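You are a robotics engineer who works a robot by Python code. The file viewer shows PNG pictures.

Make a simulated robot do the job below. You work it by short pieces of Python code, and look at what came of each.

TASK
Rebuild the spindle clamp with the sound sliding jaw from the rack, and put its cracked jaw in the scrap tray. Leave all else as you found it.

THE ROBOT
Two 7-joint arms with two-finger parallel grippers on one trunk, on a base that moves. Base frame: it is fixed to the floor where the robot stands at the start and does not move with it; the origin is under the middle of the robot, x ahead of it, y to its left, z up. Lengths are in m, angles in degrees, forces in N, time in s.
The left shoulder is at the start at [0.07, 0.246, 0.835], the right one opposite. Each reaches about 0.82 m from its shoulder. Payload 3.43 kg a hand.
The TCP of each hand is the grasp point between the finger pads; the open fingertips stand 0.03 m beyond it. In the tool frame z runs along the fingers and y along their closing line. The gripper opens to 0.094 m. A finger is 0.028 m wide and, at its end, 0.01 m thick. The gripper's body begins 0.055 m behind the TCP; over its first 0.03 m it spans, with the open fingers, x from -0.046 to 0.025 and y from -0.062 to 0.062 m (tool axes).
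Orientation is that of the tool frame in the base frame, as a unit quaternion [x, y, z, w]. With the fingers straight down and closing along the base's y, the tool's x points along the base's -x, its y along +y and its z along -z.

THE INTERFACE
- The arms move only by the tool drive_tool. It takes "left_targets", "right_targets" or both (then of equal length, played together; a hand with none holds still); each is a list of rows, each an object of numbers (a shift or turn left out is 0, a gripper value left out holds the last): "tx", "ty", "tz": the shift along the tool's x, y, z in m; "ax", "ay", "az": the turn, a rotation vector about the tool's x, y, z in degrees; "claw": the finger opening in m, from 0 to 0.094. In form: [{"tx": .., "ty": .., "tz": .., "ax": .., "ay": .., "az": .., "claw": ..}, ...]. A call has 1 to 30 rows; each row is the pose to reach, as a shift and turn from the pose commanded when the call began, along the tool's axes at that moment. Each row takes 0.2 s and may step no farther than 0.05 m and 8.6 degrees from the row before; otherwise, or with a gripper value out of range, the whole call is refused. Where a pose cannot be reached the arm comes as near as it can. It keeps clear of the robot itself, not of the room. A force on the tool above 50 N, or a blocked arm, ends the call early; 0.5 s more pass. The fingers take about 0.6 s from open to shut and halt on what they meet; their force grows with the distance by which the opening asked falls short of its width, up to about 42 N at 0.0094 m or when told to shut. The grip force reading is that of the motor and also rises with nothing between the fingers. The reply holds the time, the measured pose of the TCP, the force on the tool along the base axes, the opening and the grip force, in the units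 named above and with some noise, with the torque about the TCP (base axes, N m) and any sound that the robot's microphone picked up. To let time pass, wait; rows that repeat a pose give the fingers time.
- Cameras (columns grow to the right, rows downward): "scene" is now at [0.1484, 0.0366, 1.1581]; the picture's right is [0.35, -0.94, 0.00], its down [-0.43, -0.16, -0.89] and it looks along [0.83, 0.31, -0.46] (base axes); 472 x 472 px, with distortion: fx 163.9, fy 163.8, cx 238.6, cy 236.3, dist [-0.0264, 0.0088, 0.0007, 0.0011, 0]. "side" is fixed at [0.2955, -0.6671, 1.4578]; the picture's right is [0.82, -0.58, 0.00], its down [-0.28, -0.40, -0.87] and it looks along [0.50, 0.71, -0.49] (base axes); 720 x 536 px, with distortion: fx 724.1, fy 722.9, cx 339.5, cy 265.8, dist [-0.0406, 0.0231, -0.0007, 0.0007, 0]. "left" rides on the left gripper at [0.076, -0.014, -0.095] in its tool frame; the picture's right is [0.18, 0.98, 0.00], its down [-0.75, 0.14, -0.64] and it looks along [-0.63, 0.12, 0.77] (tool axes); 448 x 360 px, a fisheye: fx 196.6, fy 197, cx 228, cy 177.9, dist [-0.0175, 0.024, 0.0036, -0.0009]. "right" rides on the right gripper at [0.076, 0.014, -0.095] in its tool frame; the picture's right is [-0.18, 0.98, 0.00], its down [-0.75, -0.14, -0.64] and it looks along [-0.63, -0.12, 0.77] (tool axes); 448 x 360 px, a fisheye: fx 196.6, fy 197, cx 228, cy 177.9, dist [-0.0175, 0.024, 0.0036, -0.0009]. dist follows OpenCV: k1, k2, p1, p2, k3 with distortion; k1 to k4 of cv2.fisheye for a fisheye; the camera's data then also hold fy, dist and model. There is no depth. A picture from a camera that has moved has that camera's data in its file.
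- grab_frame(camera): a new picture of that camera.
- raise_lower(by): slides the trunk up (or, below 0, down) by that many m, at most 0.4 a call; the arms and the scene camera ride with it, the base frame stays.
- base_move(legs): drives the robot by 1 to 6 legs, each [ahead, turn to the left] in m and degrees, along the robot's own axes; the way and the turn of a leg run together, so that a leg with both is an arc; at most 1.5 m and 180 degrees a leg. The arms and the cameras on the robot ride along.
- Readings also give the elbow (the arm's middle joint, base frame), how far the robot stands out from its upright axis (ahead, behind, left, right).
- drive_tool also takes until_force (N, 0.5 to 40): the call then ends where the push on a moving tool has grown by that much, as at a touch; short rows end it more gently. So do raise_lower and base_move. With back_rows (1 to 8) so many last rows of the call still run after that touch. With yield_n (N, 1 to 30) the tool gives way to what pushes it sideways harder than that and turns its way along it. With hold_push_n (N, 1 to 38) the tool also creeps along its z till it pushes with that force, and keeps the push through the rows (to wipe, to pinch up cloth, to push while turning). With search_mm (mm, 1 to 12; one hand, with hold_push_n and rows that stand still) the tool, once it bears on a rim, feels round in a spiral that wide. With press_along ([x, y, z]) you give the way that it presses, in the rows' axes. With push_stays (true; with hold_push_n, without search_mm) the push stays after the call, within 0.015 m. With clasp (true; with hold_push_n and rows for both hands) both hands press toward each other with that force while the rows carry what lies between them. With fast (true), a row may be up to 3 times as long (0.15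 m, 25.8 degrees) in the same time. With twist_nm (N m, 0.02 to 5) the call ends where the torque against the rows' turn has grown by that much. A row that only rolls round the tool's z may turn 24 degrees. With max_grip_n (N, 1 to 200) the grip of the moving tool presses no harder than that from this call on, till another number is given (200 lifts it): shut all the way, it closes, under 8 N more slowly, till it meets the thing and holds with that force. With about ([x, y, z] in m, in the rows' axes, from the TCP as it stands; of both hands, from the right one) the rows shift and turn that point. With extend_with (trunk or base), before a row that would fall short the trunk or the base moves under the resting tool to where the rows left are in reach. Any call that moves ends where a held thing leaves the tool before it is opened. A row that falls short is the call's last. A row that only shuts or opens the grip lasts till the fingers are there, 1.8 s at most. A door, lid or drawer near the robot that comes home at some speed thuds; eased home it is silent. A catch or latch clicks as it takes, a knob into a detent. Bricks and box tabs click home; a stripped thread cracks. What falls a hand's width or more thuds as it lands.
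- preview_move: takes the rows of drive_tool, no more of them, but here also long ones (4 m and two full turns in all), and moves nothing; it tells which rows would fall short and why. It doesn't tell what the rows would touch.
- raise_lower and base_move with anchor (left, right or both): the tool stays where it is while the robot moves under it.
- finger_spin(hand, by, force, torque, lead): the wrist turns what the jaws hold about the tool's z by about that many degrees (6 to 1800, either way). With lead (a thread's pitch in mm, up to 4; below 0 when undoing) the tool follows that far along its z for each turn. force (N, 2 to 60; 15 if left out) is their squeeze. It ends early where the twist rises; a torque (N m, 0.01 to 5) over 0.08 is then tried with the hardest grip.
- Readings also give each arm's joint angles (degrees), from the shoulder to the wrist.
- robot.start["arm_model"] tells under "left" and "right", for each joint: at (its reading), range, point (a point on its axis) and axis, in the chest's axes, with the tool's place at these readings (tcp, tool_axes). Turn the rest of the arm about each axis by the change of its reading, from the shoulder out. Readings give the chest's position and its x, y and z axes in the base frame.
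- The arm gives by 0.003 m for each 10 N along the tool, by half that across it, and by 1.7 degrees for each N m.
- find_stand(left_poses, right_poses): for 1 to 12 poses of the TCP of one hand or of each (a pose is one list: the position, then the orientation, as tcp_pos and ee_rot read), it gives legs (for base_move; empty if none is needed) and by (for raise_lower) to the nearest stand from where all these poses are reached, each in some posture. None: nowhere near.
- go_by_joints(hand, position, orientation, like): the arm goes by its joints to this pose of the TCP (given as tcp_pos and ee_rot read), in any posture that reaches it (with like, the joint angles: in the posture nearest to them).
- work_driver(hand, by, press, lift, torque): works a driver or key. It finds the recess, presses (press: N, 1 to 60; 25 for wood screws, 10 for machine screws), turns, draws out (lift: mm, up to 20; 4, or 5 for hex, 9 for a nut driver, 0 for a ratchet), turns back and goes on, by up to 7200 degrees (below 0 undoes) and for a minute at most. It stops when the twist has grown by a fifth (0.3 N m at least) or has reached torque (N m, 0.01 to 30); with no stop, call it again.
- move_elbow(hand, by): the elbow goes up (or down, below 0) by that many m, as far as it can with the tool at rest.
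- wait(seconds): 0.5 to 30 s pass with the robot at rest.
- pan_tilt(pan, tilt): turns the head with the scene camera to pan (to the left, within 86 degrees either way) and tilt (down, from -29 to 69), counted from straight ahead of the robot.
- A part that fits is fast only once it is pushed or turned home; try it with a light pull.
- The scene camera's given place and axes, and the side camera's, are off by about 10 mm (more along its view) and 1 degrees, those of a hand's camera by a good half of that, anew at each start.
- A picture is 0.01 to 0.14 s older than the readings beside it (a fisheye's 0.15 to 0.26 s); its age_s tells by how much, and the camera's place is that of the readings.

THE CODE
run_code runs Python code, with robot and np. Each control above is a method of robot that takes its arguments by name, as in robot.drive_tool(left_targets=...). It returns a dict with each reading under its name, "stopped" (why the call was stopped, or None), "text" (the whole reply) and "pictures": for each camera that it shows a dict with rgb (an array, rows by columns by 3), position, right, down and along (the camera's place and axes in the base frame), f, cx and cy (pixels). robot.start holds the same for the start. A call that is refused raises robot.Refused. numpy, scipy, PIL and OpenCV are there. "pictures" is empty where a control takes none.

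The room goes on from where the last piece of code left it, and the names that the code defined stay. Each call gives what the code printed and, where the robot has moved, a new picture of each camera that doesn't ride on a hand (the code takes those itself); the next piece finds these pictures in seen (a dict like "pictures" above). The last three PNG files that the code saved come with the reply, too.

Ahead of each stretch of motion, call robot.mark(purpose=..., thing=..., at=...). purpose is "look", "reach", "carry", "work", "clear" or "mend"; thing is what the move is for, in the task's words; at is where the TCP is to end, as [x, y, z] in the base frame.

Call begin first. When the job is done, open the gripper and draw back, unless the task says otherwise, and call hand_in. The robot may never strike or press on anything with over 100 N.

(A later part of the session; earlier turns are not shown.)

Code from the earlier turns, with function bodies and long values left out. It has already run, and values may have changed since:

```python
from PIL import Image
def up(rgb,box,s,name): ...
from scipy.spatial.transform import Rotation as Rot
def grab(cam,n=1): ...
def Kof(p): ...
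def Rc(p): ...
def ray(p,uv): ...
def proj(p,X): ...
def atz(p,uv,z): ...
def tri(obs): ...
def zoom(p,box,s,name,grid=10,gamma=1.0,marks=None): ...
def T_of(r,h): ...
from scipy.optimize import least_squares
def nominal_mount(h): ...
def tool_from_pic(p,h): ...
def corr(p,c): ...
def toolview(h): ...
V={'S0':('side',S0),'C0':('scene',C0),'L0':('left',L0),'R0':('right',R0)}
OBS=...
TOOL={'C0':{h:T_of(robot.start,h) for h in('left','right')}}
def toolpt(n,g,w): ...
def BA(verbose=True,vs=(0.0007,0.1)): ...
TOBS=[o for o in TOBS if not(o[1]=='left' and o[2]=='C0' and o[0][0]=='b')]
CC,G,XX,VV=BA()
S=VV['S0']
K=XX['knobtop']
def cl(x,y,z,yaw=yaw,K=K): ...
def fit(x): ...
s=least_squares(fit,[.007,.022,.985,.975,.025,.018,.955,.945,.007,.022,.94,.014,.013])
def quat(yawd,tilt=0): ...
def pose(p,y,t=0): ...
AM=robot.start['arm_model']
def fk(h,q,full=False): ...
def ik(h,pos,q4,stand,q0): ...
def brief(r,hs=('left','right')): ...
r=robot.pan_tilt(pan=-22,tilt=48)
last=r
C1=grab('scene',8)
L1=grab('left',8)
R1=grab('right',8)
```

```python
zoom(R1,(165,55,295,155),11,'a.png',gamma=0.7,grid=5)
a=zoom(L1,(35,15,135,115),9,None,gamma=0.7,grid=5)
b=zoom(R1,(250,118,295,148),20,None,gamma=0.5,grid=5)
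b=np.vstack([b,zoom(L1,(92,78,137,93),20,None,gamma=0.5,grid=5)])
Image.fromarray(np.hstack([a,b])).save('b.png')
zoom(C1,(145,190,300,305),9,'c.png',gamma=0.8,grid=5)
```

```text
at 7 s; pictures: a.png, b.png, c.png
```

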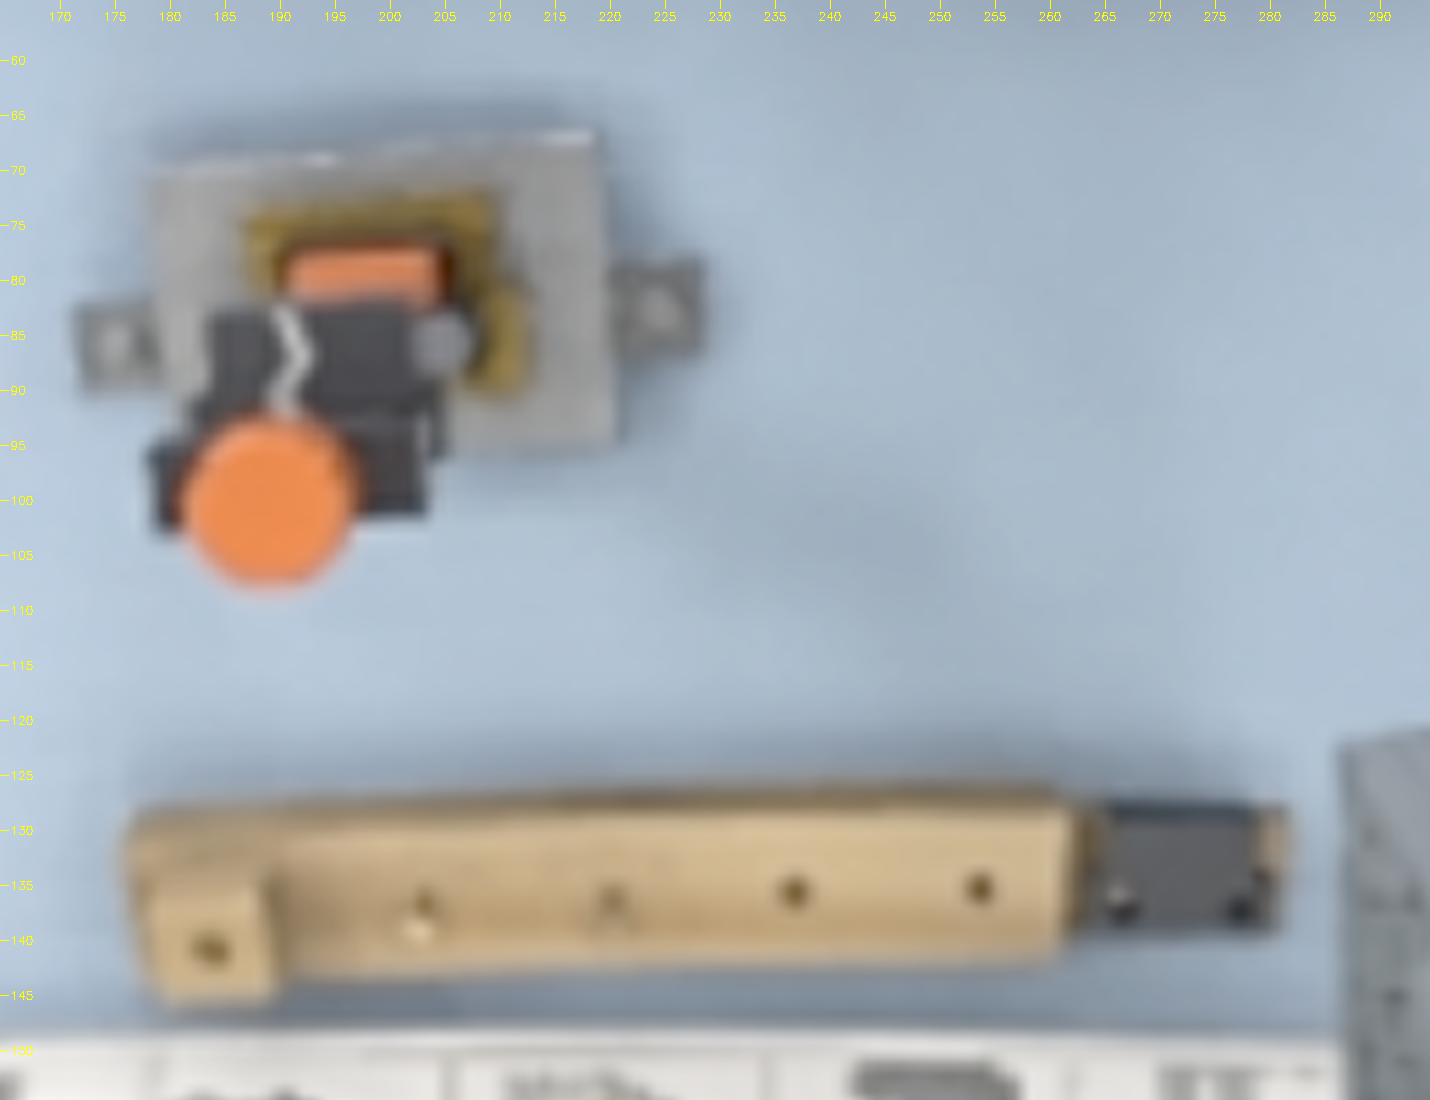

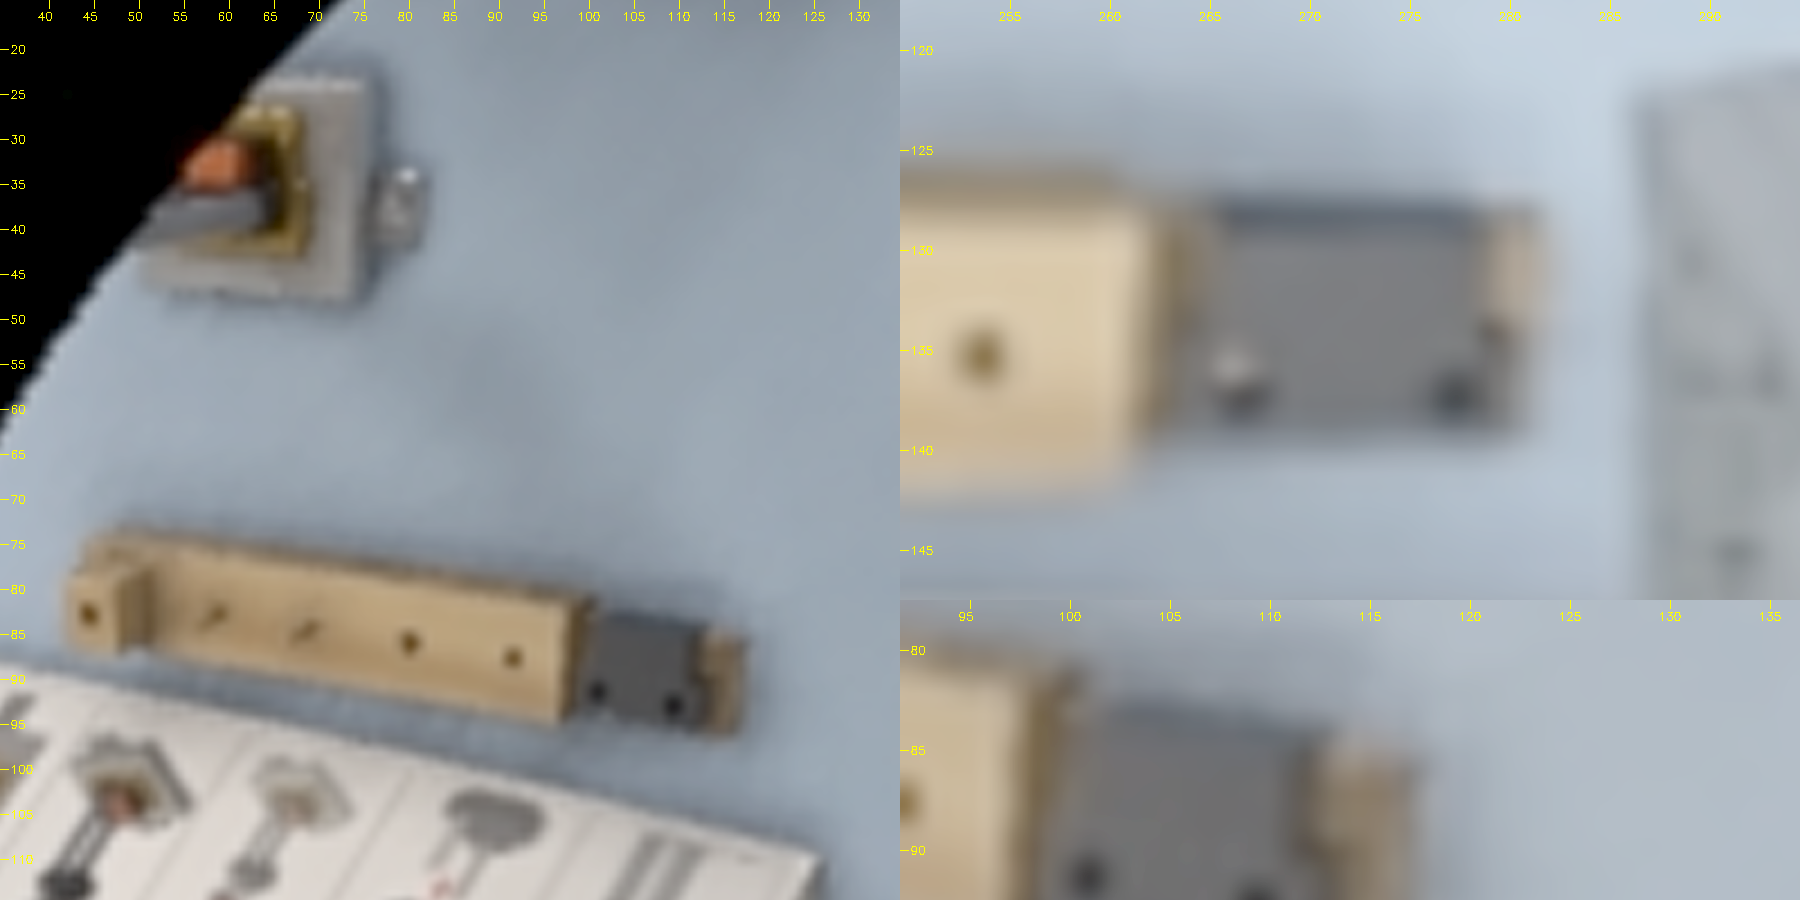

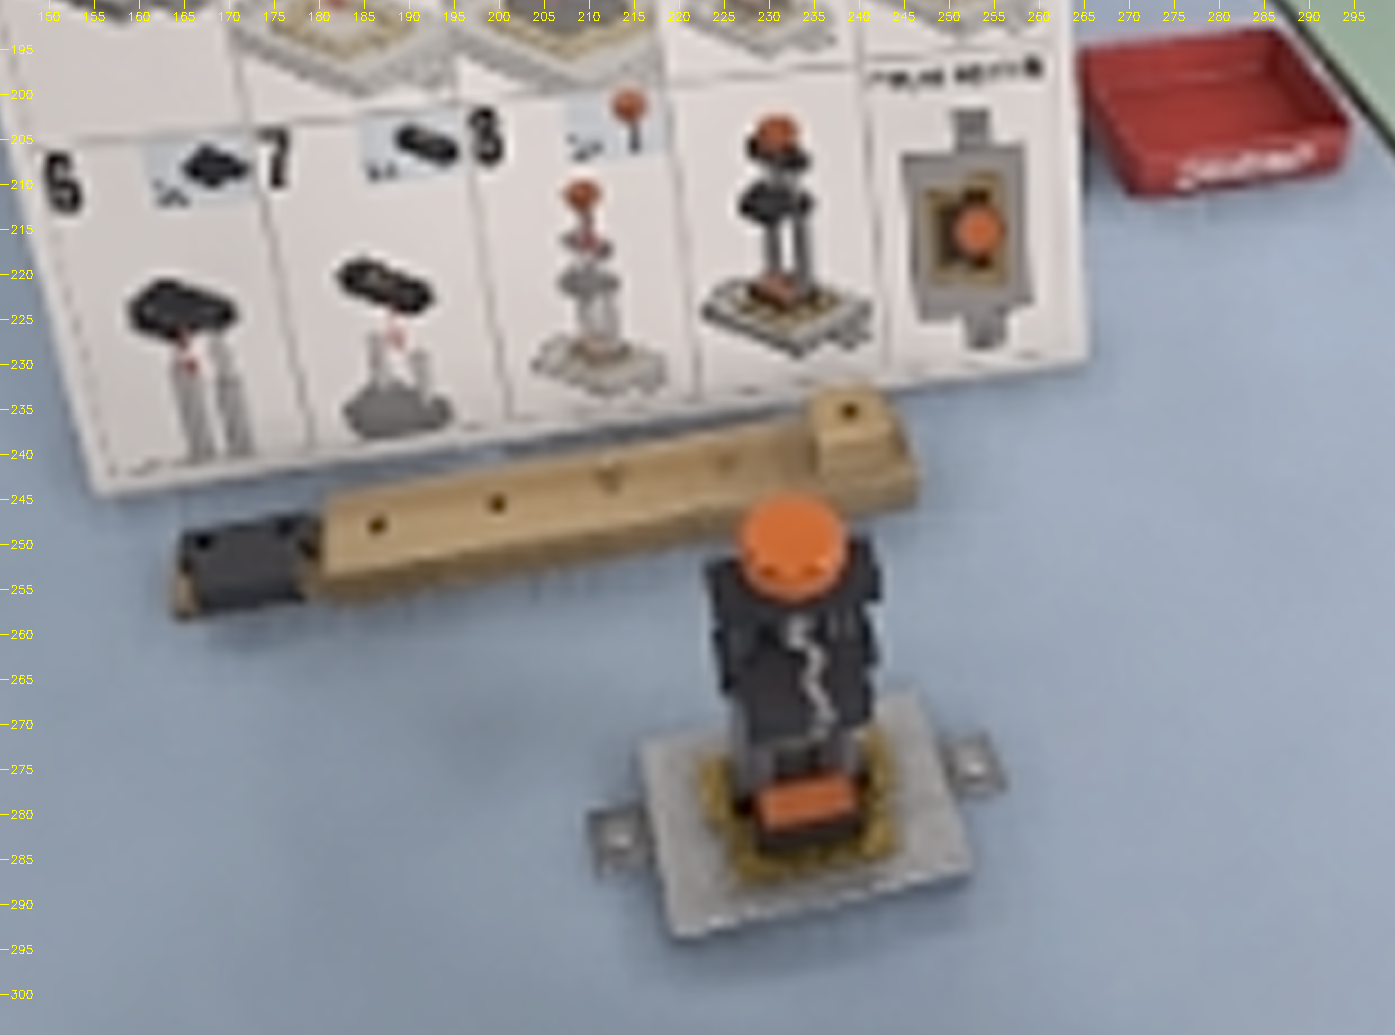

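```python
V.update({'R1':('right',R1),'L1':('left',L1),'C1':('scene',C1)})
TOOL['C1']={h:T_of(last,h) for h in('left','right')}
OBS+=[('knobtop','R1',188.8,100.9),('knobtop','C1',232.6,249.2),
('pFL','R1',219,66.8),('pFL','L1',75,23.3),('pFL','C1',219.2,293.5),
('pFR','R1',177.8,70.3),('pFR','C1',252.7,285.7),
('pBL','R1',220.7,95.3),('pBL','L1',73.7,48.2),('pBL','C1',215.6,272),
('boltL','R1',224.3,82.5),('boltL','L1',78.8,37.8),('boltL','C1',213.6,282.7),
('boltR','R1',175.1,85.9),('boltR','C1',252.7,274.6),
('hole1','R1',253.6,135.4),('hole1','L1',91.6,87.6),('hole1','C1',186.4,247.8),
('hole2','R1',236.8,135.6),('hole2','L1',80.1,86),('hole2','C1',199.8,245.5),('hole2','S0',275.9,299.8),
('blockhole','R1',183.7,140.8),('blockhole','L1',44.5,82.7),('blockhole','C1',238.9,235.1),
('jawh1','R1',277.3,137.2),('jawh1','L1',109.4,92.9),('jawh1','C1',167.2,249.6),
('jawh2','L1',100.9,91.3),('jawh2','S0',247,279),('jawh2','C1',176.3,248),('jawh2','R1',266.4,137.2),
('shBL','C1',154.8,244.6),('shBL','L1',125.8,109.7),('shBR','C1',265.6,229.3)]
CC,G,XX,VV=BA()
DOWN=Rot.from_quat([0,1,0,0])
def ori(yawd,tilt=0): return Rot.from_quat(quat(yawd,tilt))
def path(p0,R0_,wps,n=None,vmax=0.04,wmax=7.0,ease=True):
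    """wps: list of (pos,Rot). Smooth path through them; returns list of (pos,Rot)."""
    from scipy.interpolate import PchipInterpolator
    Ps=np.array([p0]+[np.array(w[0],float) for w in wps]); Rs=[R0_]+[w[1] for w in wps]
    rv=np.array([(R0_.inv()*r).as_rotvec() for r in Rs])
    seg=np.maximum(np.linalg.norm(np.diff(Ps,axis=0),axis=1)/vmax,np.degrees(np.linalg.norm(np.diff(rv,axis=0),axis=1))/wmax)+1e-6
    u=np.r_[0,np.cumsum(seg)]
    f=PchipInterpolator(u,np.hstack([Ps,rv])) if len(wps)>1 else (lambda s: np.hstack([Ps,rv])[0]+np.outer(np.array(s)/u[-1],np.hstack([Ps,rv])[1]-np.hstack([Ps,rv])[0]))
    ss=np.linspace(0,u[-1],400); Y=f(ss)
    dl=np.maximum(np.linalg.norm(np.diff(Y[:,:3],axis=0),axis=1)/vmax,np.degrees(np.linalg.norm(np.diff(Y[:,3:],axis=0),axis=1))/wmax)+1e-9
    Lc=np.r_[0,np.cumsum(dl)]
    if n is None: n=int(np.ceil(Lc[-1]+(1.4 if ease and Lc[-1]>1.2 else 0)))
    w=np.ones(n)
    if ease and n>=3: w[0]=0.55; w[-1]=0.4
    if ease and n>=6: w[-2]=0.75
    s=np.interp(np.cumsum(w)/w.sum()*Lc[-1],Lc,ss); Y=f(s)
    return [(y[:3],R0_*Rot.from_rotvec(y[3:])) for y in Y]
def rows_of(p0,R0_,pl,claw=None,w0=None):
    out=[]
    for i,(p,R) in enumerate(pl):
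        t=R0_.inv().apply(p-p0); a=np.degrees((R0_.inv()*R).as_rotvec())
        d=dict(tx=float(t[0]),ty=float(t[1]),tz=float(t[2]),ax=float(a[0]),ay=float(a[1]),az=float(a[2]))
        if claw is not None: d['claw']=float(claw)
        out.append(d)
    return out
CMD={'left':(np.array([0.5422,0.5253,1.2853]),ori(16.6)),'right':(np.array([0.5783,0.0882,1.245]),ori(16.6))}
def plan(left=None,right=None,cl=None,cr=None,**kw):
    W={'left':left,'right':right}; W={h:w for h,w in W.items() if w}
    n=kw.pop('n',None) or max(len(path(*CMD[h],w,**kw)) for h,w in W.items())
    A={};E={}
    for h,w in W.items():
        pl=path(*CMD[h],w,n=n,**kw); A[h+'_targets']=rows_of(*CMD[h],pl,cl if h=='left' else cr); E[h]=pl[-1]
    return A,E
LOG=[]
def run(A,E,**kw):
    global last
    r=robot.drive_tool(**A,**kw); last=r; LOG.append(r)
    for h in E: CMD[h]=E[h] if not r['stopped'] else T_of(r,h)
    brief(r,list(E)); return r
K=XX['knobtop']
A,E=plan(left=[((0.63,0.25,1.13),ori(10))],right=[((0.66,-0.17,1.16),ori(98.6))])
print(len(A['left_targets']),robot.preview_move(**A)['text'])
A2,E2=plan(left=[((0.63,0.25,1.13),ori(10)),((K[0],K[1],1.07),ori(8.6)),((K[0],K[1],1.02),ori(8.6))],right=[((0.66,-0.17,1.16),ori(98.6))])
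print(len(A2['left_targets']),robot.preview_move(**A2)['text'])
```

```text
('pFL', 'R0', 297.2, 191) [ 3.  -0.9]
cost 37.83331801089666
side [-5.1  7.3 -8. ] [-0.15  0.09  0.37]
scene [-0.1  2.2  8.1] [ 0.73  0.37 -0.44]
left [-0.7 -1.5 11. ] [-0.56 -0.   -0.26]
right [4.2 2.2 1.9] [ 0.45  0.17 -0.36]
g [  1.5  13.3  29.6  24.7 -65.7  39.5  21.7]
blockhole [ 0.7583 -0.004   0.8929]
boltL [0.6041 0.0869 0.8554]
boltR [ 0.6217 -0.0352  0.8557]
hole1 [0.7328 0.1786 0.8728]
hole2 [0.7396 0.1342 0.8726]
jawh1 [0.73   0.2434 0.8725]
jawh2 [0.7341 0.2137 0.8727]
knobtop [0.6135 0.0261 0.9998]
pBL [0.6368 0.0793 0.8613]
pFL [0.5667 0.0684 0.8606]
pFR [ 0.5809 -0.0277  0.86  ]
scrapP [ 0.9395 -0.2465  0.8672]
scrapS [ 0.9307 -0.1893  0.8666]
shBL [0.7732 0.3011 0.8535]
shBR [ 0.8168 -0.1163  0.8542]
shTL [0.9195 0.3151 1.1149]
shTR [ 0.9635 -0.0992  1.115 ]
tab [0.4121 0.379  0.8524]
14 every row is in reach
17 every row is in reach
at 7 s; pictures: scene, side
```

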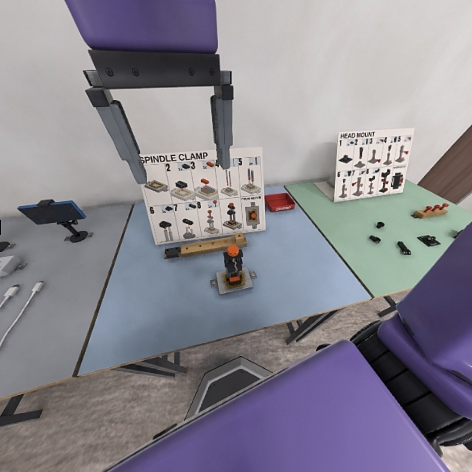

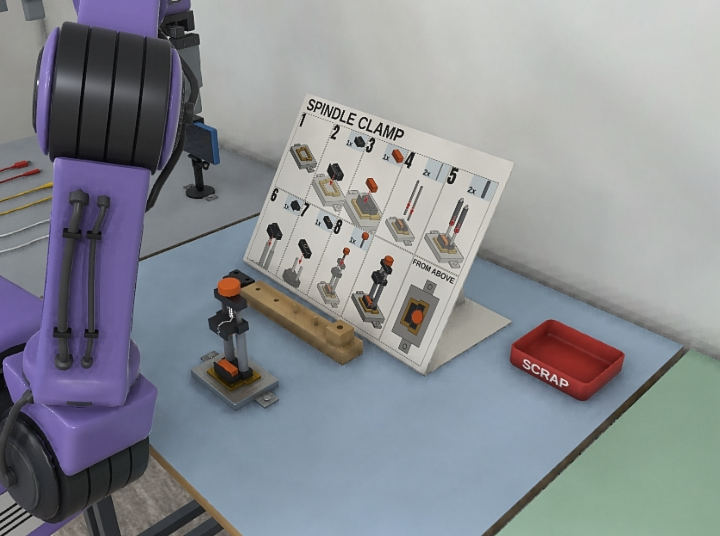

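```python
robot.mark(purpose='reach',thing='spindle knob',at=[float(K[0]),float(K[1]),1.06])
A,E=plan(left=[((0.595,0.18,1.14),ori(11)),((K[0],K[1],1.06),ori(8.6))],right=[((0.68,-0.18,1.17),ori(98.6))],cl=0.05,cr=0.05)
print(len(A['left_targets']))
r=run(A,E)
L2=grab('left',8); R2=grab('right',8); C2=grab('scene',6); S2=grab('side',6)
for h,p in(('left',L2),('right',R2)):
    t,Rt=tool_from_pic(p,h); print(h,t.round(4),(Rot.from_matrix(Rt)*DOWN.inv()).as_euler('ZYX',degrees=True).round(2),CMD[h][0])
TOOL['C2']=TOOL['S2']={h:T_of(last,h) for h in('left','right')}
Image.fromarray(np.hstack([L2['rgb'],R2['rgb']])).resize((1792,720),Image.BICUBIC).save('a.png')
zoom(L2,(150,50,310,200),8,'b.png',gamma=0.7,grid=5,marks=proj(corr(L2,CC['left']),[XX[n] for n in XX]))
```

```text
16
t 11.4 stopped: None
  left [0.6107, 0.0233, 1.0586] ypr [ 8.38 -0.34 -0.03] F [1.2, 1.3, -0.7] M [-0.03, -0.01, 0.03] w 0.0507 g 0.0 q [148.7, -6.5, 66.4, 80.0, 3.4, -98.0, 89.6]
  right [0.6797, -0.1807, 1.1707] ypr [98.76 -0.15 -0.17] F [-0.1, -0.3, -0.4] M [0.0, 0.01, 0.06] w 0.0497 g 0.0 q [163.4, 60.8, 57.1, 98.0, 23.1, -165.0, 30.0]
  >> ["left joints allow a turn about the tool's z of: [330.0, -90.0]", "right joints allow a turn about the tool's z of: [150.0, -200.0]"]
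left [0.6099 0.0224 1.0583] [ 8.52 -0.2   0.03] [0.61350728 0.02606561 1.06      ]
right [ 0.6788 -0.1807  1.1705] [98.58 -0.14 -0.11] [ 0.68 -0.18  1.17]
at 11 s; pictures: scene, side, a.png, b.png
```

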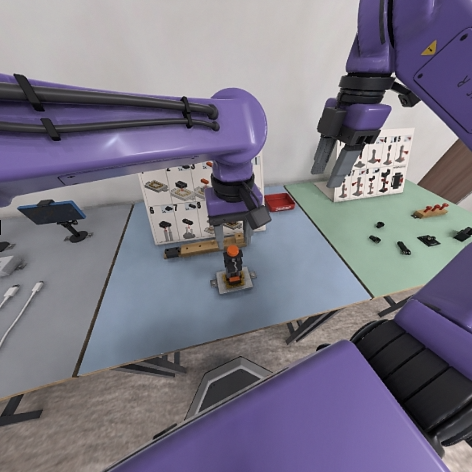

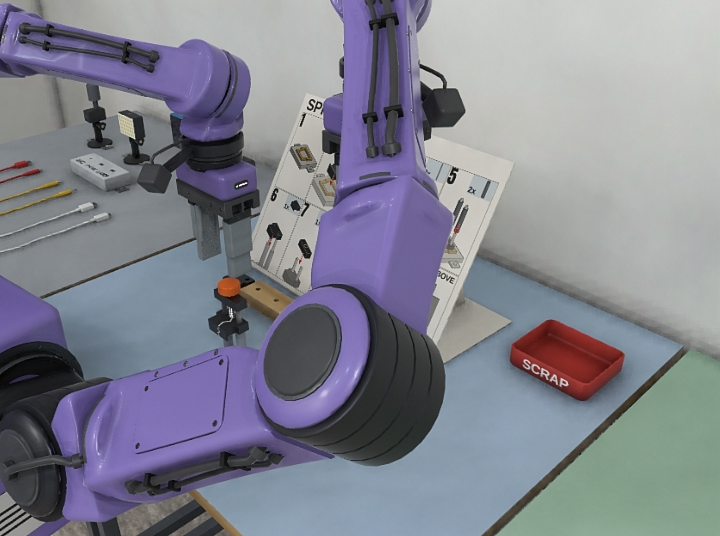

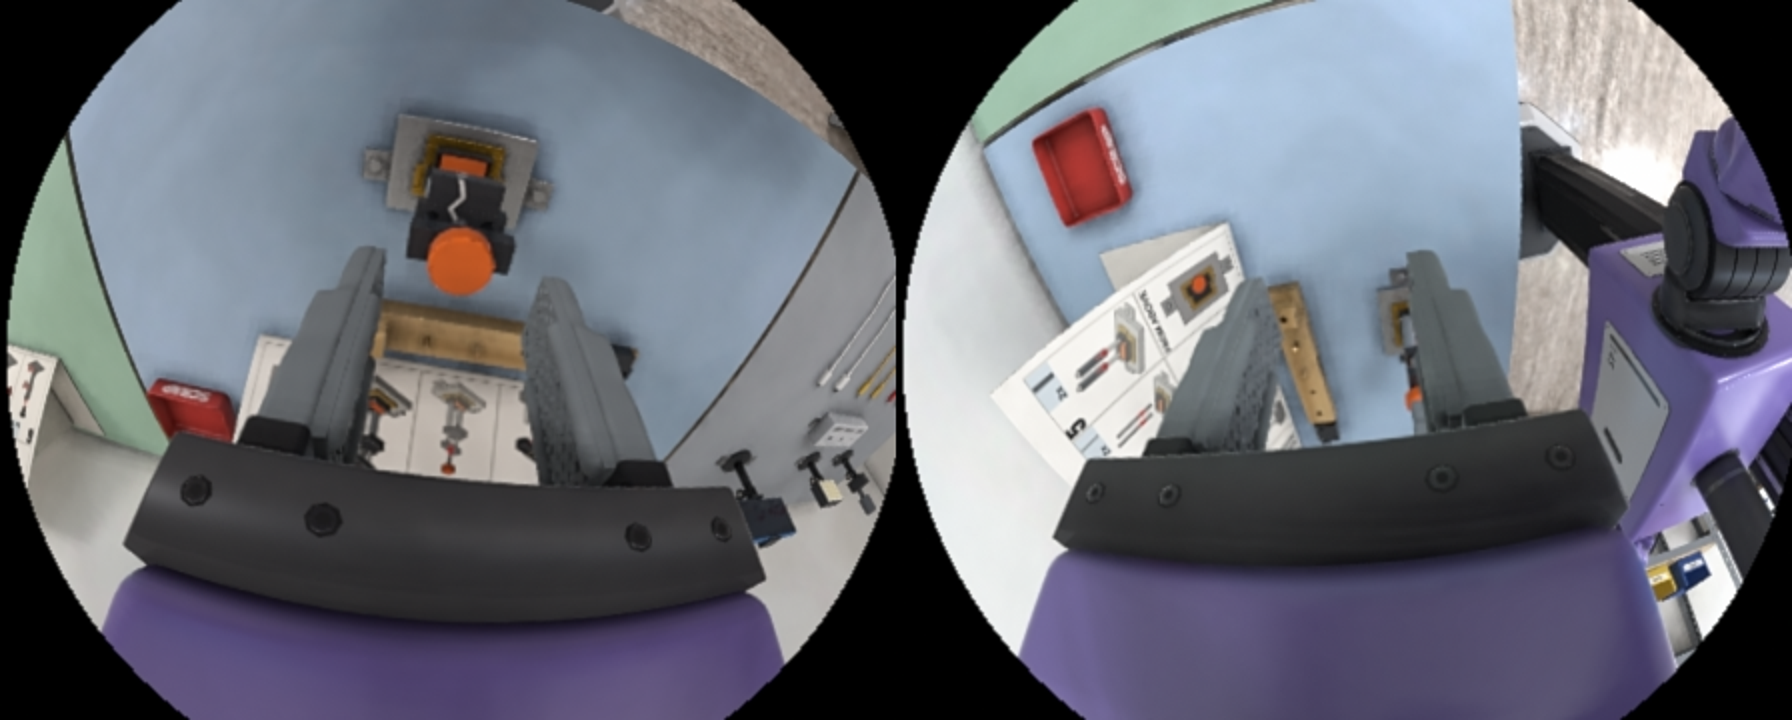

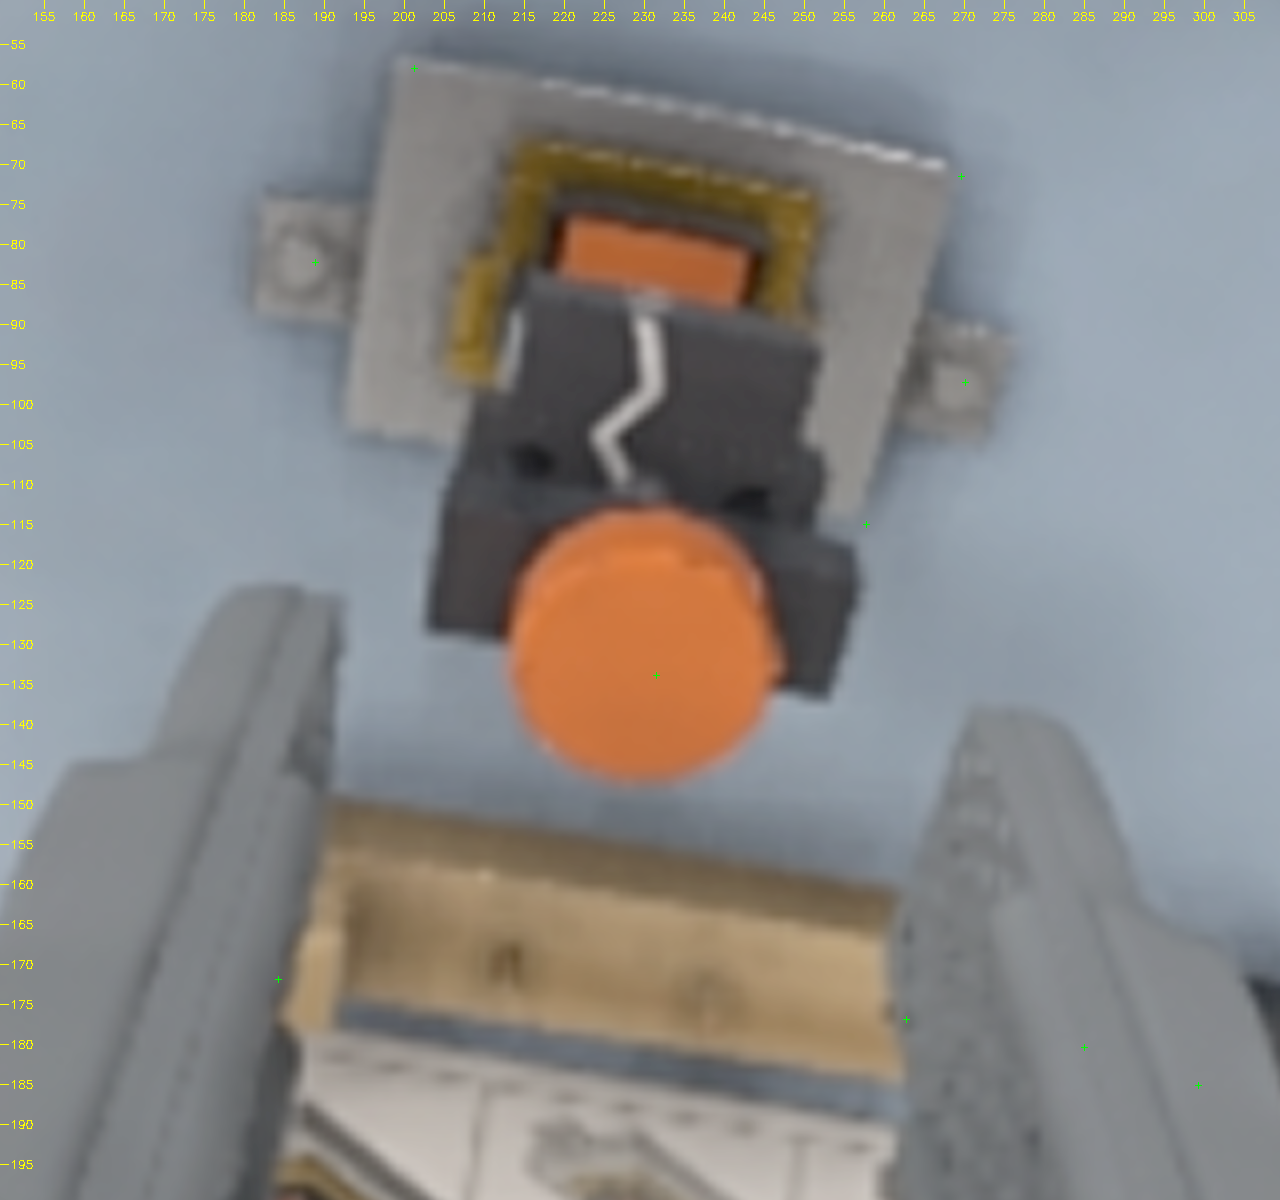

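```python
a=zoom(L2,(195,185,265,245),14,None,gamma=1.2,grid=0)[::-1,::-1]
b=zoom(S2,(190,235,270,345),840/110,None,gamma=0.7,grid=5)
Image.fromarray(np.hstack([a,b[:840]])).save('a.png')
zoom(R2,(165,110,285,230),9,'b.png',gamma=0.7,grid=5,marks=proj(corr(R2,CC['right']),[XX[n] for n in XX]))
zoom(R2,(55,45,175,135),9,'c.png',gamma=0.7,grid=5,marks=proj(corr(R2,CC['right']),[XX[n] for n in XX]))
```

```text
at 11 s; pictures: a.png, b.png, c.png
```

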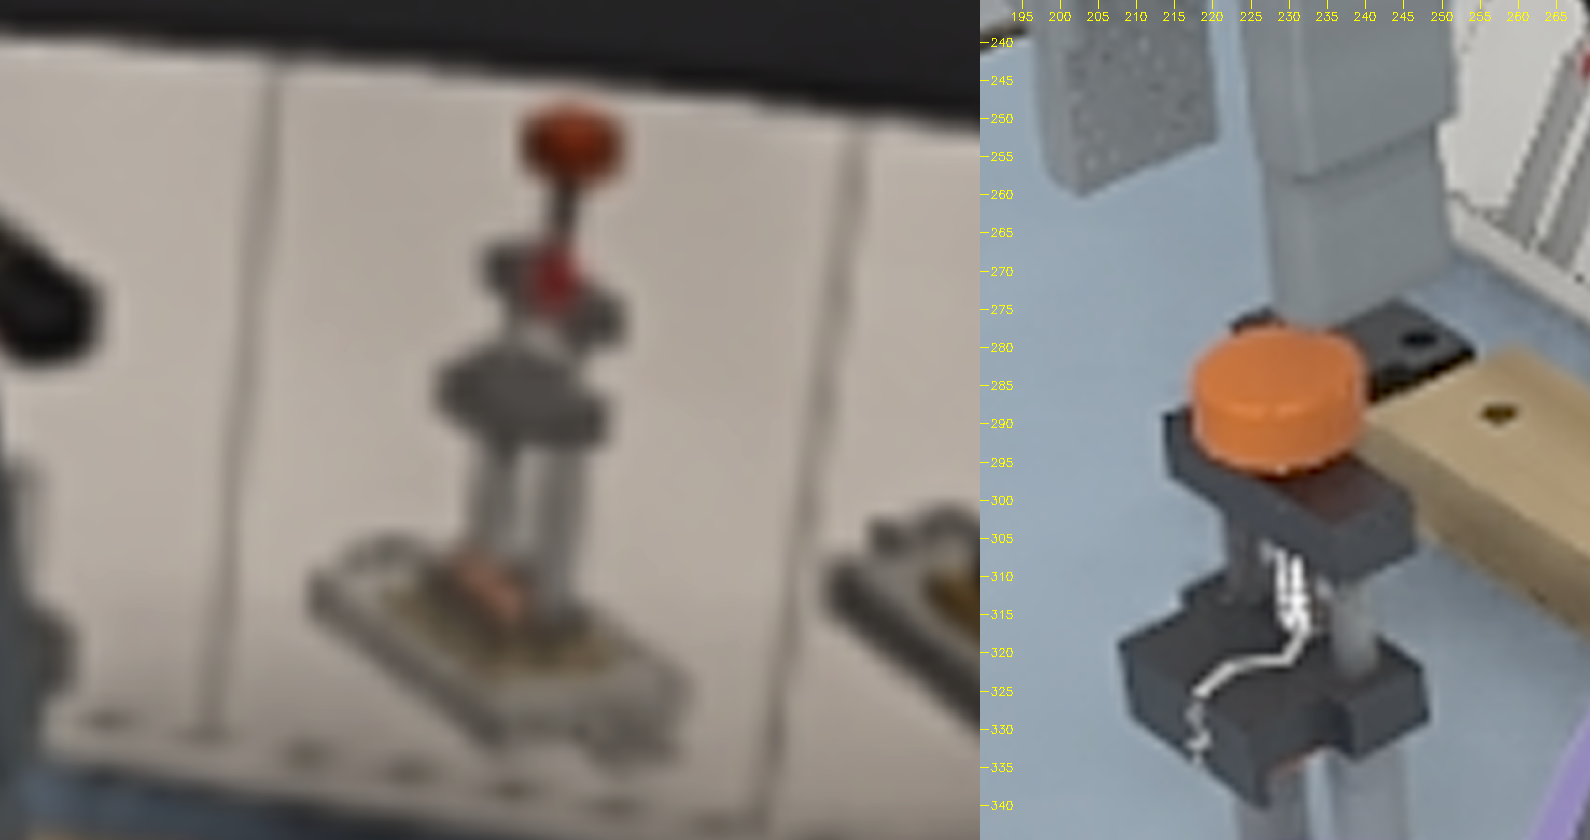

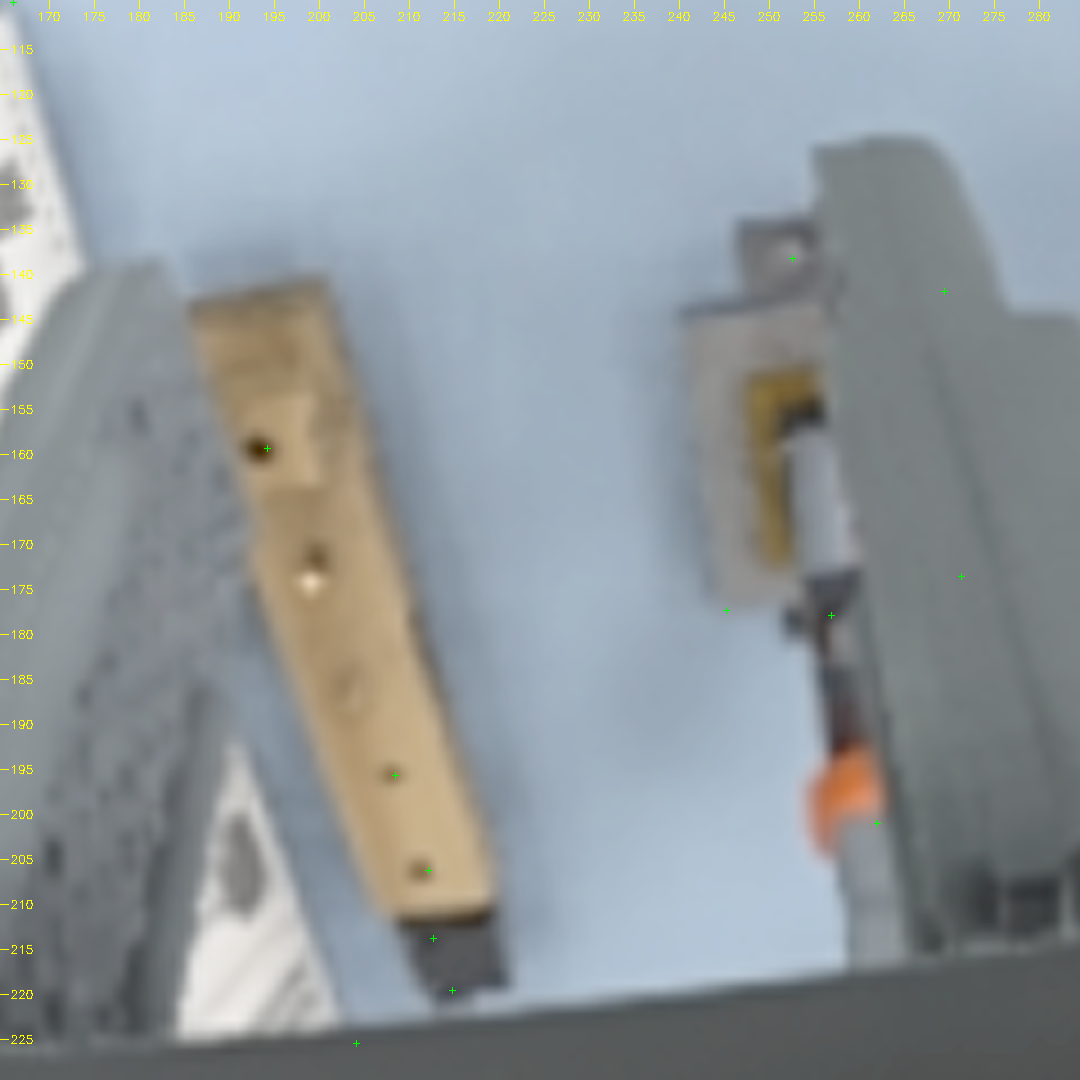

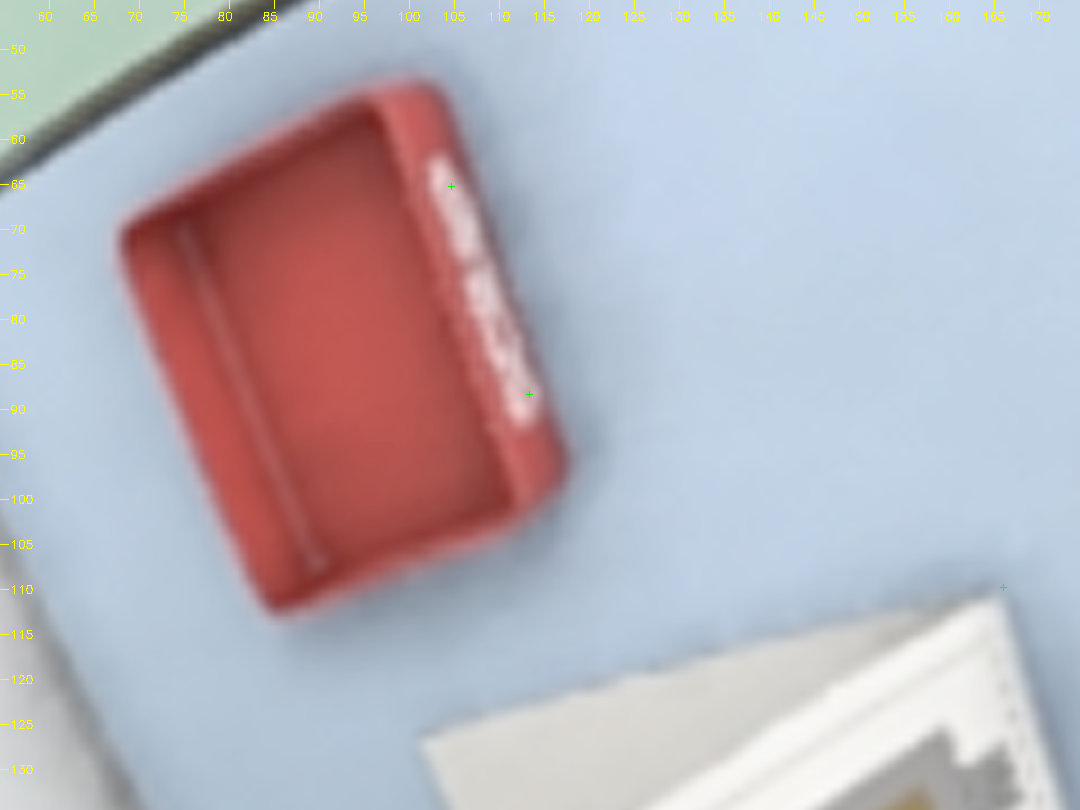

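```python
V.update({'R2':('right',R2),'L2':('left',L2),'S2':('side',S2)})
OBS+=[('knobtop','L2',229.8,132.8),('pFR','L2',199.2,57),('pFL','L2',268,70),('pBL','L2',257.2,114.3),('pBR','L2',192.7,103),('boltL','L2',269.2,97),('boltR','L2',186.8,82),
('pBR','R2',240.5,145),('pBR','S0',278,380.3),('pBR','C1',246.5,266),('pBL','R2',244,177.2),('boltR','R2',252.3,138),('blockhole','R2',193.3,159.4),('hole2','R2',208,195.6),('hole1','R2',211.3,206.2),('shBR','R2',165.8,110.5),('scrapS','R2',112.5,89),('scrapP','R2',104.3,65),
('brFL','S0',213.6,288.5),('brFL','L2',256.8,119.3),('brBR','S0',245.8,298.7),('brBR','L2',202.7,128.5),('brBR','R1',178.5,103),('brBL','L2',253.2,137),('brBL','R1',203.5,101.5),('brBL','C1',223,252),('brBR','C1',241.3,249),
('jFL','S0',207.7,318.8),('jFL','L2',252.3,93.5),('jFR','S0',225.3,330.8),('jFR','L2',214.8,86.8)]
TOBS+=[('f-n','left',None,192.3,124.3,.0503),('f+n','left',None,270.8,138.0,.0503),('f+n','right',None,255,125.8,.0498),('f-n','right',None,182.5,138.5,.0498),
('f+n','left','S2',202.7,260.3,.0503),('f+f','left','S2',220.7,253,.0503)]
CC,G,XX,VV=BA(vs=(0.001,0.12))
def in_tool(X,view,h):
    p=VV[view]; tv=corr(toolview(h),CC[h])
    return np.array(tv['position'])+Rc(tv)@(Rc(p).T@(np.array(X)-p['position']))
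print('knob in left tool',in_tool(XX['knobtop'],'L2','left'))
```

```text
('brFL', 'S0', 213.6, 288.5) [-1.2  0.4]
   ('pFL', 'C0', 275.8, 264.3) [0.9 0.5]
   ('pBL', 'L0', 83.3, 158) [ 1.  -0.1]
   ('pFL', 'R0', 297.2, 191) [ 2.8 -0.9]
cost 52.87996381999507
side [-5.   7.5 -6.3] [-0.1   0.1   0.23]
scene [-0.1  2.8  8.5] [ 0.85  0.37 -0.49]
left [-0.7 -1.7 11.4] [-0.63 -0.   -0.19]
right [4.2 2.1 2.2] [ 0.38  0.2  -0.36]
g [  1.4  13.3  29.6  24.5 -65.4  39.5  21.7]
blockhole [ 0.7591 -0.0039  0.8935]
boltL [0.605  0.0869 0.8556]
boltR [ 0.6224 -0.0357  0.8566]
brBL [0.6186 0.0505 0.984 ]
brBR [0.6249 0.0039 0.9843]
brFL [0.6008 0.0459 0.9856]
hole1 [0.7335 0.1786 0.8731]
hole2 [0.74   0.1341 0.8731]
jFL [0.5883 0.0413 0.9483]
jFR [0.5937 0.0036 0.9493]
jawh1 [0.7306 0.2434 0.8729]
jawh2 [0.7346 0.2136 0.8731]
knobtop [0.6139 0.0259 1.    ]
pBL [0.6376 0.0795 0.8611]
pBR [ 0.6504 -0.019   0.861 ]
pFL [0.5673 0.0679 0.8608]
pFR [ 0.5815 -0.0282  0.8606]
scrapP [ 0.9389 -0.2465  0.8693]
scrapS [ 0.9316 -0.1884  0.8676]
shBL [0.7737 0.3011 0.854 ]
shBR [ 0.8172 -0.1156  0.8552]
shTL [0.9188 0.3148 1.1155]
shTR [ 0.9629 -0.099   1.1161]
tab [0.4129 0.3792 0.852 ]
knob in left tool [-0.00326443  0.00153686  0.05822705]
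at 11 s; pictures: none, as the robot has not moved
```

```python
def rel(h,t,a=(0,0,0)):
    p,R=CMD[h]; return (p+R.apply(t),R*Rot.from_rotvec(np.radians(a)))
def tp(p,h):
    t,Rt=tool_from_pic(p,h); return t.round(4),(Rot.from_matrix(Rt)*DOWN.inv()).as_euler('ZYX',degrees=True).round(2)
robot.mark(purpose='reach',thing='spindle knob',at=[0.6139,0.0259,1.0195])
A,E=plan(left=[rel('left',(-0.0033,0.0015,0.039))],cl=0.04,n=4)
r=run(A,E,until_force=6)
L3=grab('left',8); S3=grab('side',6); TOOL['S3']={h:T_of(last,h) for h in('left','right')}
print(tp(L3,'left'),CMD['left'][0])
a=zoom(L3,(170,70,300,200),8,None,gamma=0.7,grid=5)
b=zoom(S3,(195,240,270,370),8,None,gamma=0.7,grid=5)
Image.fromarray(np.hstack([a,b])).save('a.png')
```

```text
t 13.4 stopped: None
  left [0.6161, 0.0277, 1.0201] ypr [ 8.38 -0.23 -0.02] F [0.6, -0.5, -0.3] M [0.04, 0.0, -0.03] w 0.0407 g 0.0 q [146.0, -6.4, 65.0, 84.1, -1.9, -91.2, 87.8]
  >> ["left joints allow a turn about the tool's z of: [330.0, -80.0]"]
(array([0.615 , 0.0257, 1.0198]), array([ 8.5 , -0.21, -0.  ])) [0.61654587 0.02804221 1.021     ]
at 13 s; pictures: scene, side, a.png
```

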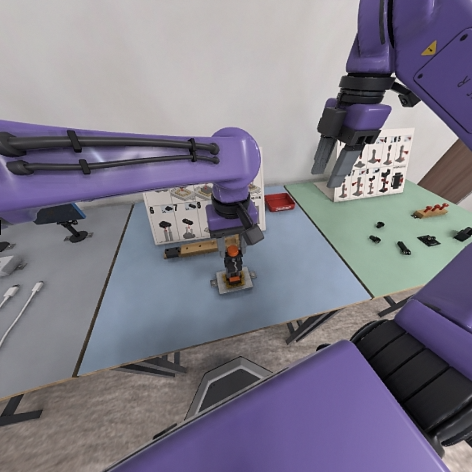

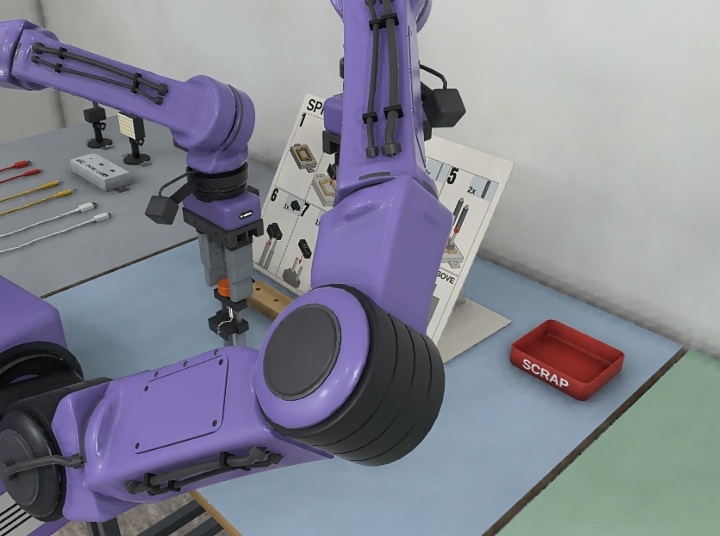

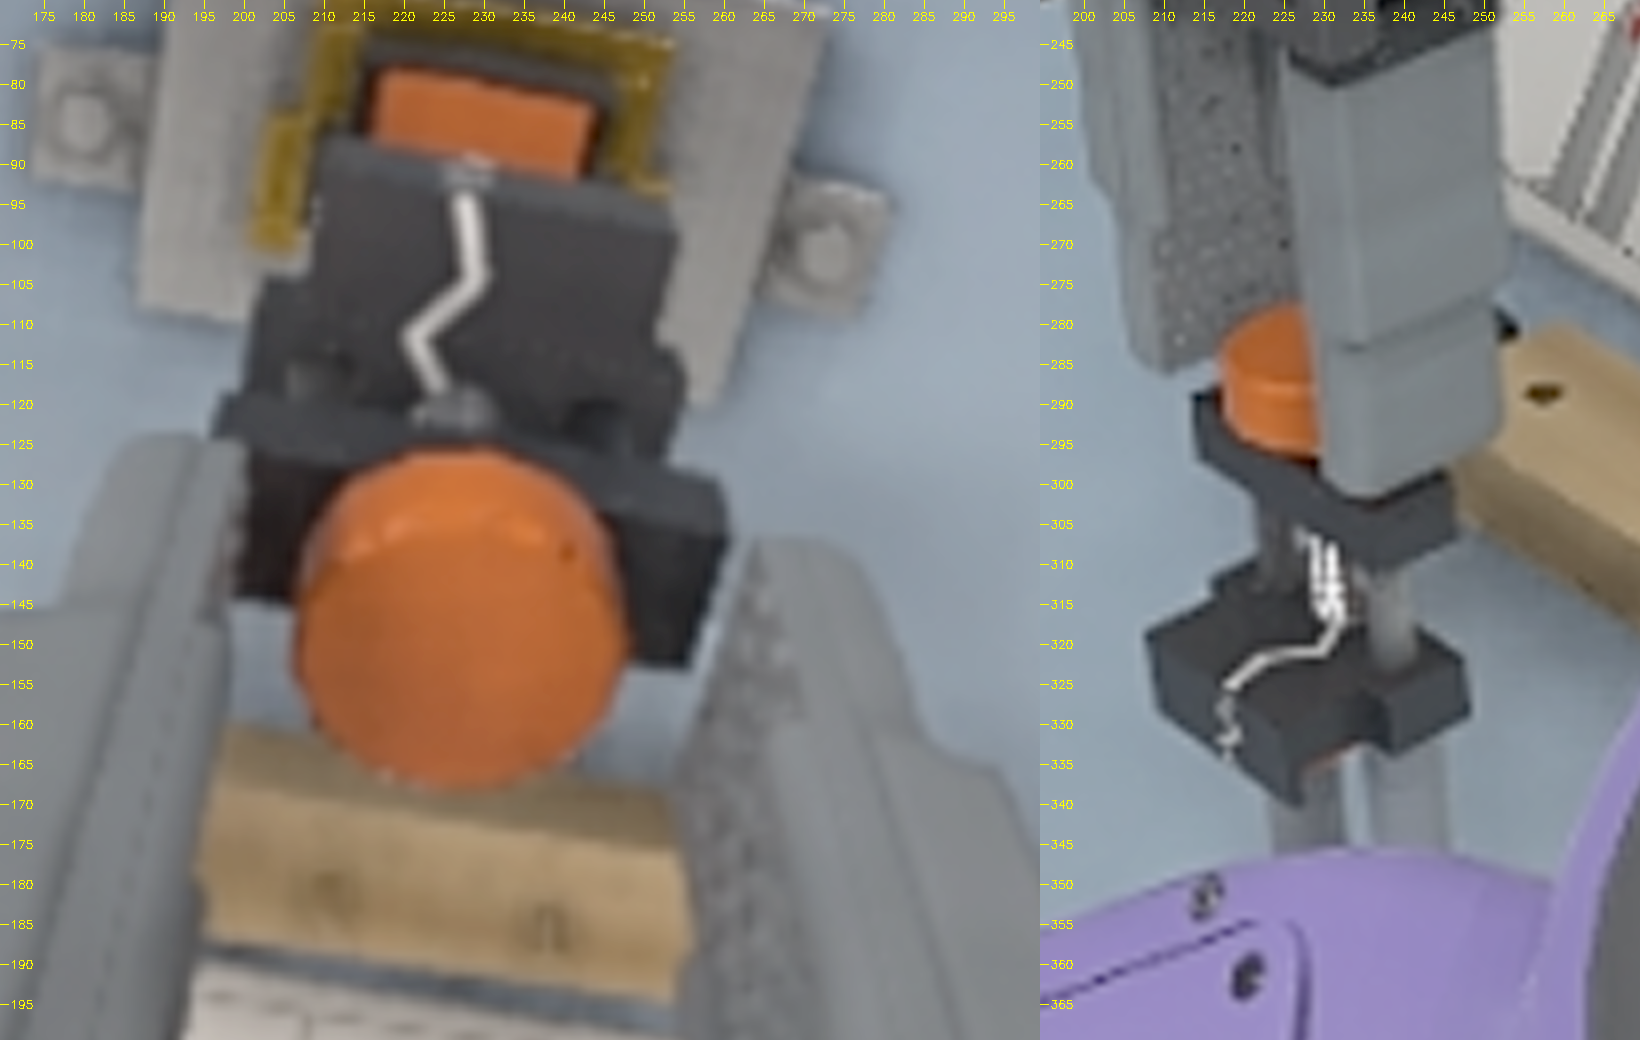

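```python
V.update({'L3':('left',L3),'S3':('side',S3)})
OBS+=[('knobtop','L3',227.0,150.6),('pBL','L3',259,120.3),('pBR','L3',186.6,107.8),('boltL','L3',272.8,101),('boltR','L3',179.6,84.2),('brFL','L3',260.6,135.8),('brBL','L3',255.5,153.3),('jFL','L3',254.2,99.2),('jFR','L3',209.3,91)]
OBS=[o for o in OBS if not(o[0]=='brFL' and o[1]=='S0') and not (o[0]=='pFL' and o[1]=='R0')]
TOBS+=[('f-n','left',None,200,124.8,.0402),('f+n','left',None,263.4,136.8,.0402),('f+n','left','S3',210.3,286.5,.0402)]
CC,G,XX,VV=BA(vs=(0.001,0.12),verbose=False)
print(G.round(4),XX['knobtop'],XX['brFL'],XX['brBL'],XX['brBR'])
print('knob in left tool',in_tool(XX['knobtop'],'L3','left'))
```

```text
[ 0.0013  0.0133  0.0296  0.0245 -0.0654  0.0394  0.0216] [0.61377976 0.02574895 0.99929378] [0.59190304 0.03878184 1.008195  ] [0.61880043 0.05045476 0.98266231] [0.62490197 0.00362795 0.98384892]
knob in left tool [ 0.00172599 -0.00160065  0.0222453 ]
at 13 s; pictures: none, as the robot has not moved
```

```python
robot.mark(purpose='reach',thing='spindle knob',at=[0.6138,0.0257,1.018])
A,E=plan(left=[rel('left',(0.0015,-0.0014,0.002))],n=1,cl=0.034)
row=A['left_targets'][0]
A['left_targets']=[row,dict(row),dict(row,claw=0.0),dict(row,claw=0.0),dict(row,claw=0.0)]
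r=run(A,E,max_grip_n=25)
L4=grab('left',8); S4=grab('side',6); TOOL['S4']={h:T_of(last,h) for h in('left','right')}
print(tp(L4,'left'),CMD['left'][0])
def showL(Lp,Sp,name='a.png'):
    a=zoom(Lp,(170,70,300,200),7,None,gamma=0.7,grid=5)
    b=zoom(Sp,(195,220,280,350),7,None,gamma=0.7,grid=5)
    Image.fromarray(np.hstack([a,b])).save(name)
showL(L4,S4)
```

```text
t 15.0 stopped: None
  left [0.6157, 0.0275, 1.0192] ypr [ 8.38 -0.23 -0.02] F [-0.2, 0.3, 0.7] M [-0.01, 0.02, 0.02] w 0.0262 g 24.3 q [146.1, -6.6, 65.0, 84.1, -1.9, -91.0, 87.9]
  >> ["left joints allow a turn about the tool's z of: [330.0, -80.0]"]
(array([0.6148, 0.0229, 1.0175]), array([ 8.47, -0.08,  0.06])) [0.61527209 0.02643364 1.019     ]
at 15 s; pictures: scene, side, a.png
```

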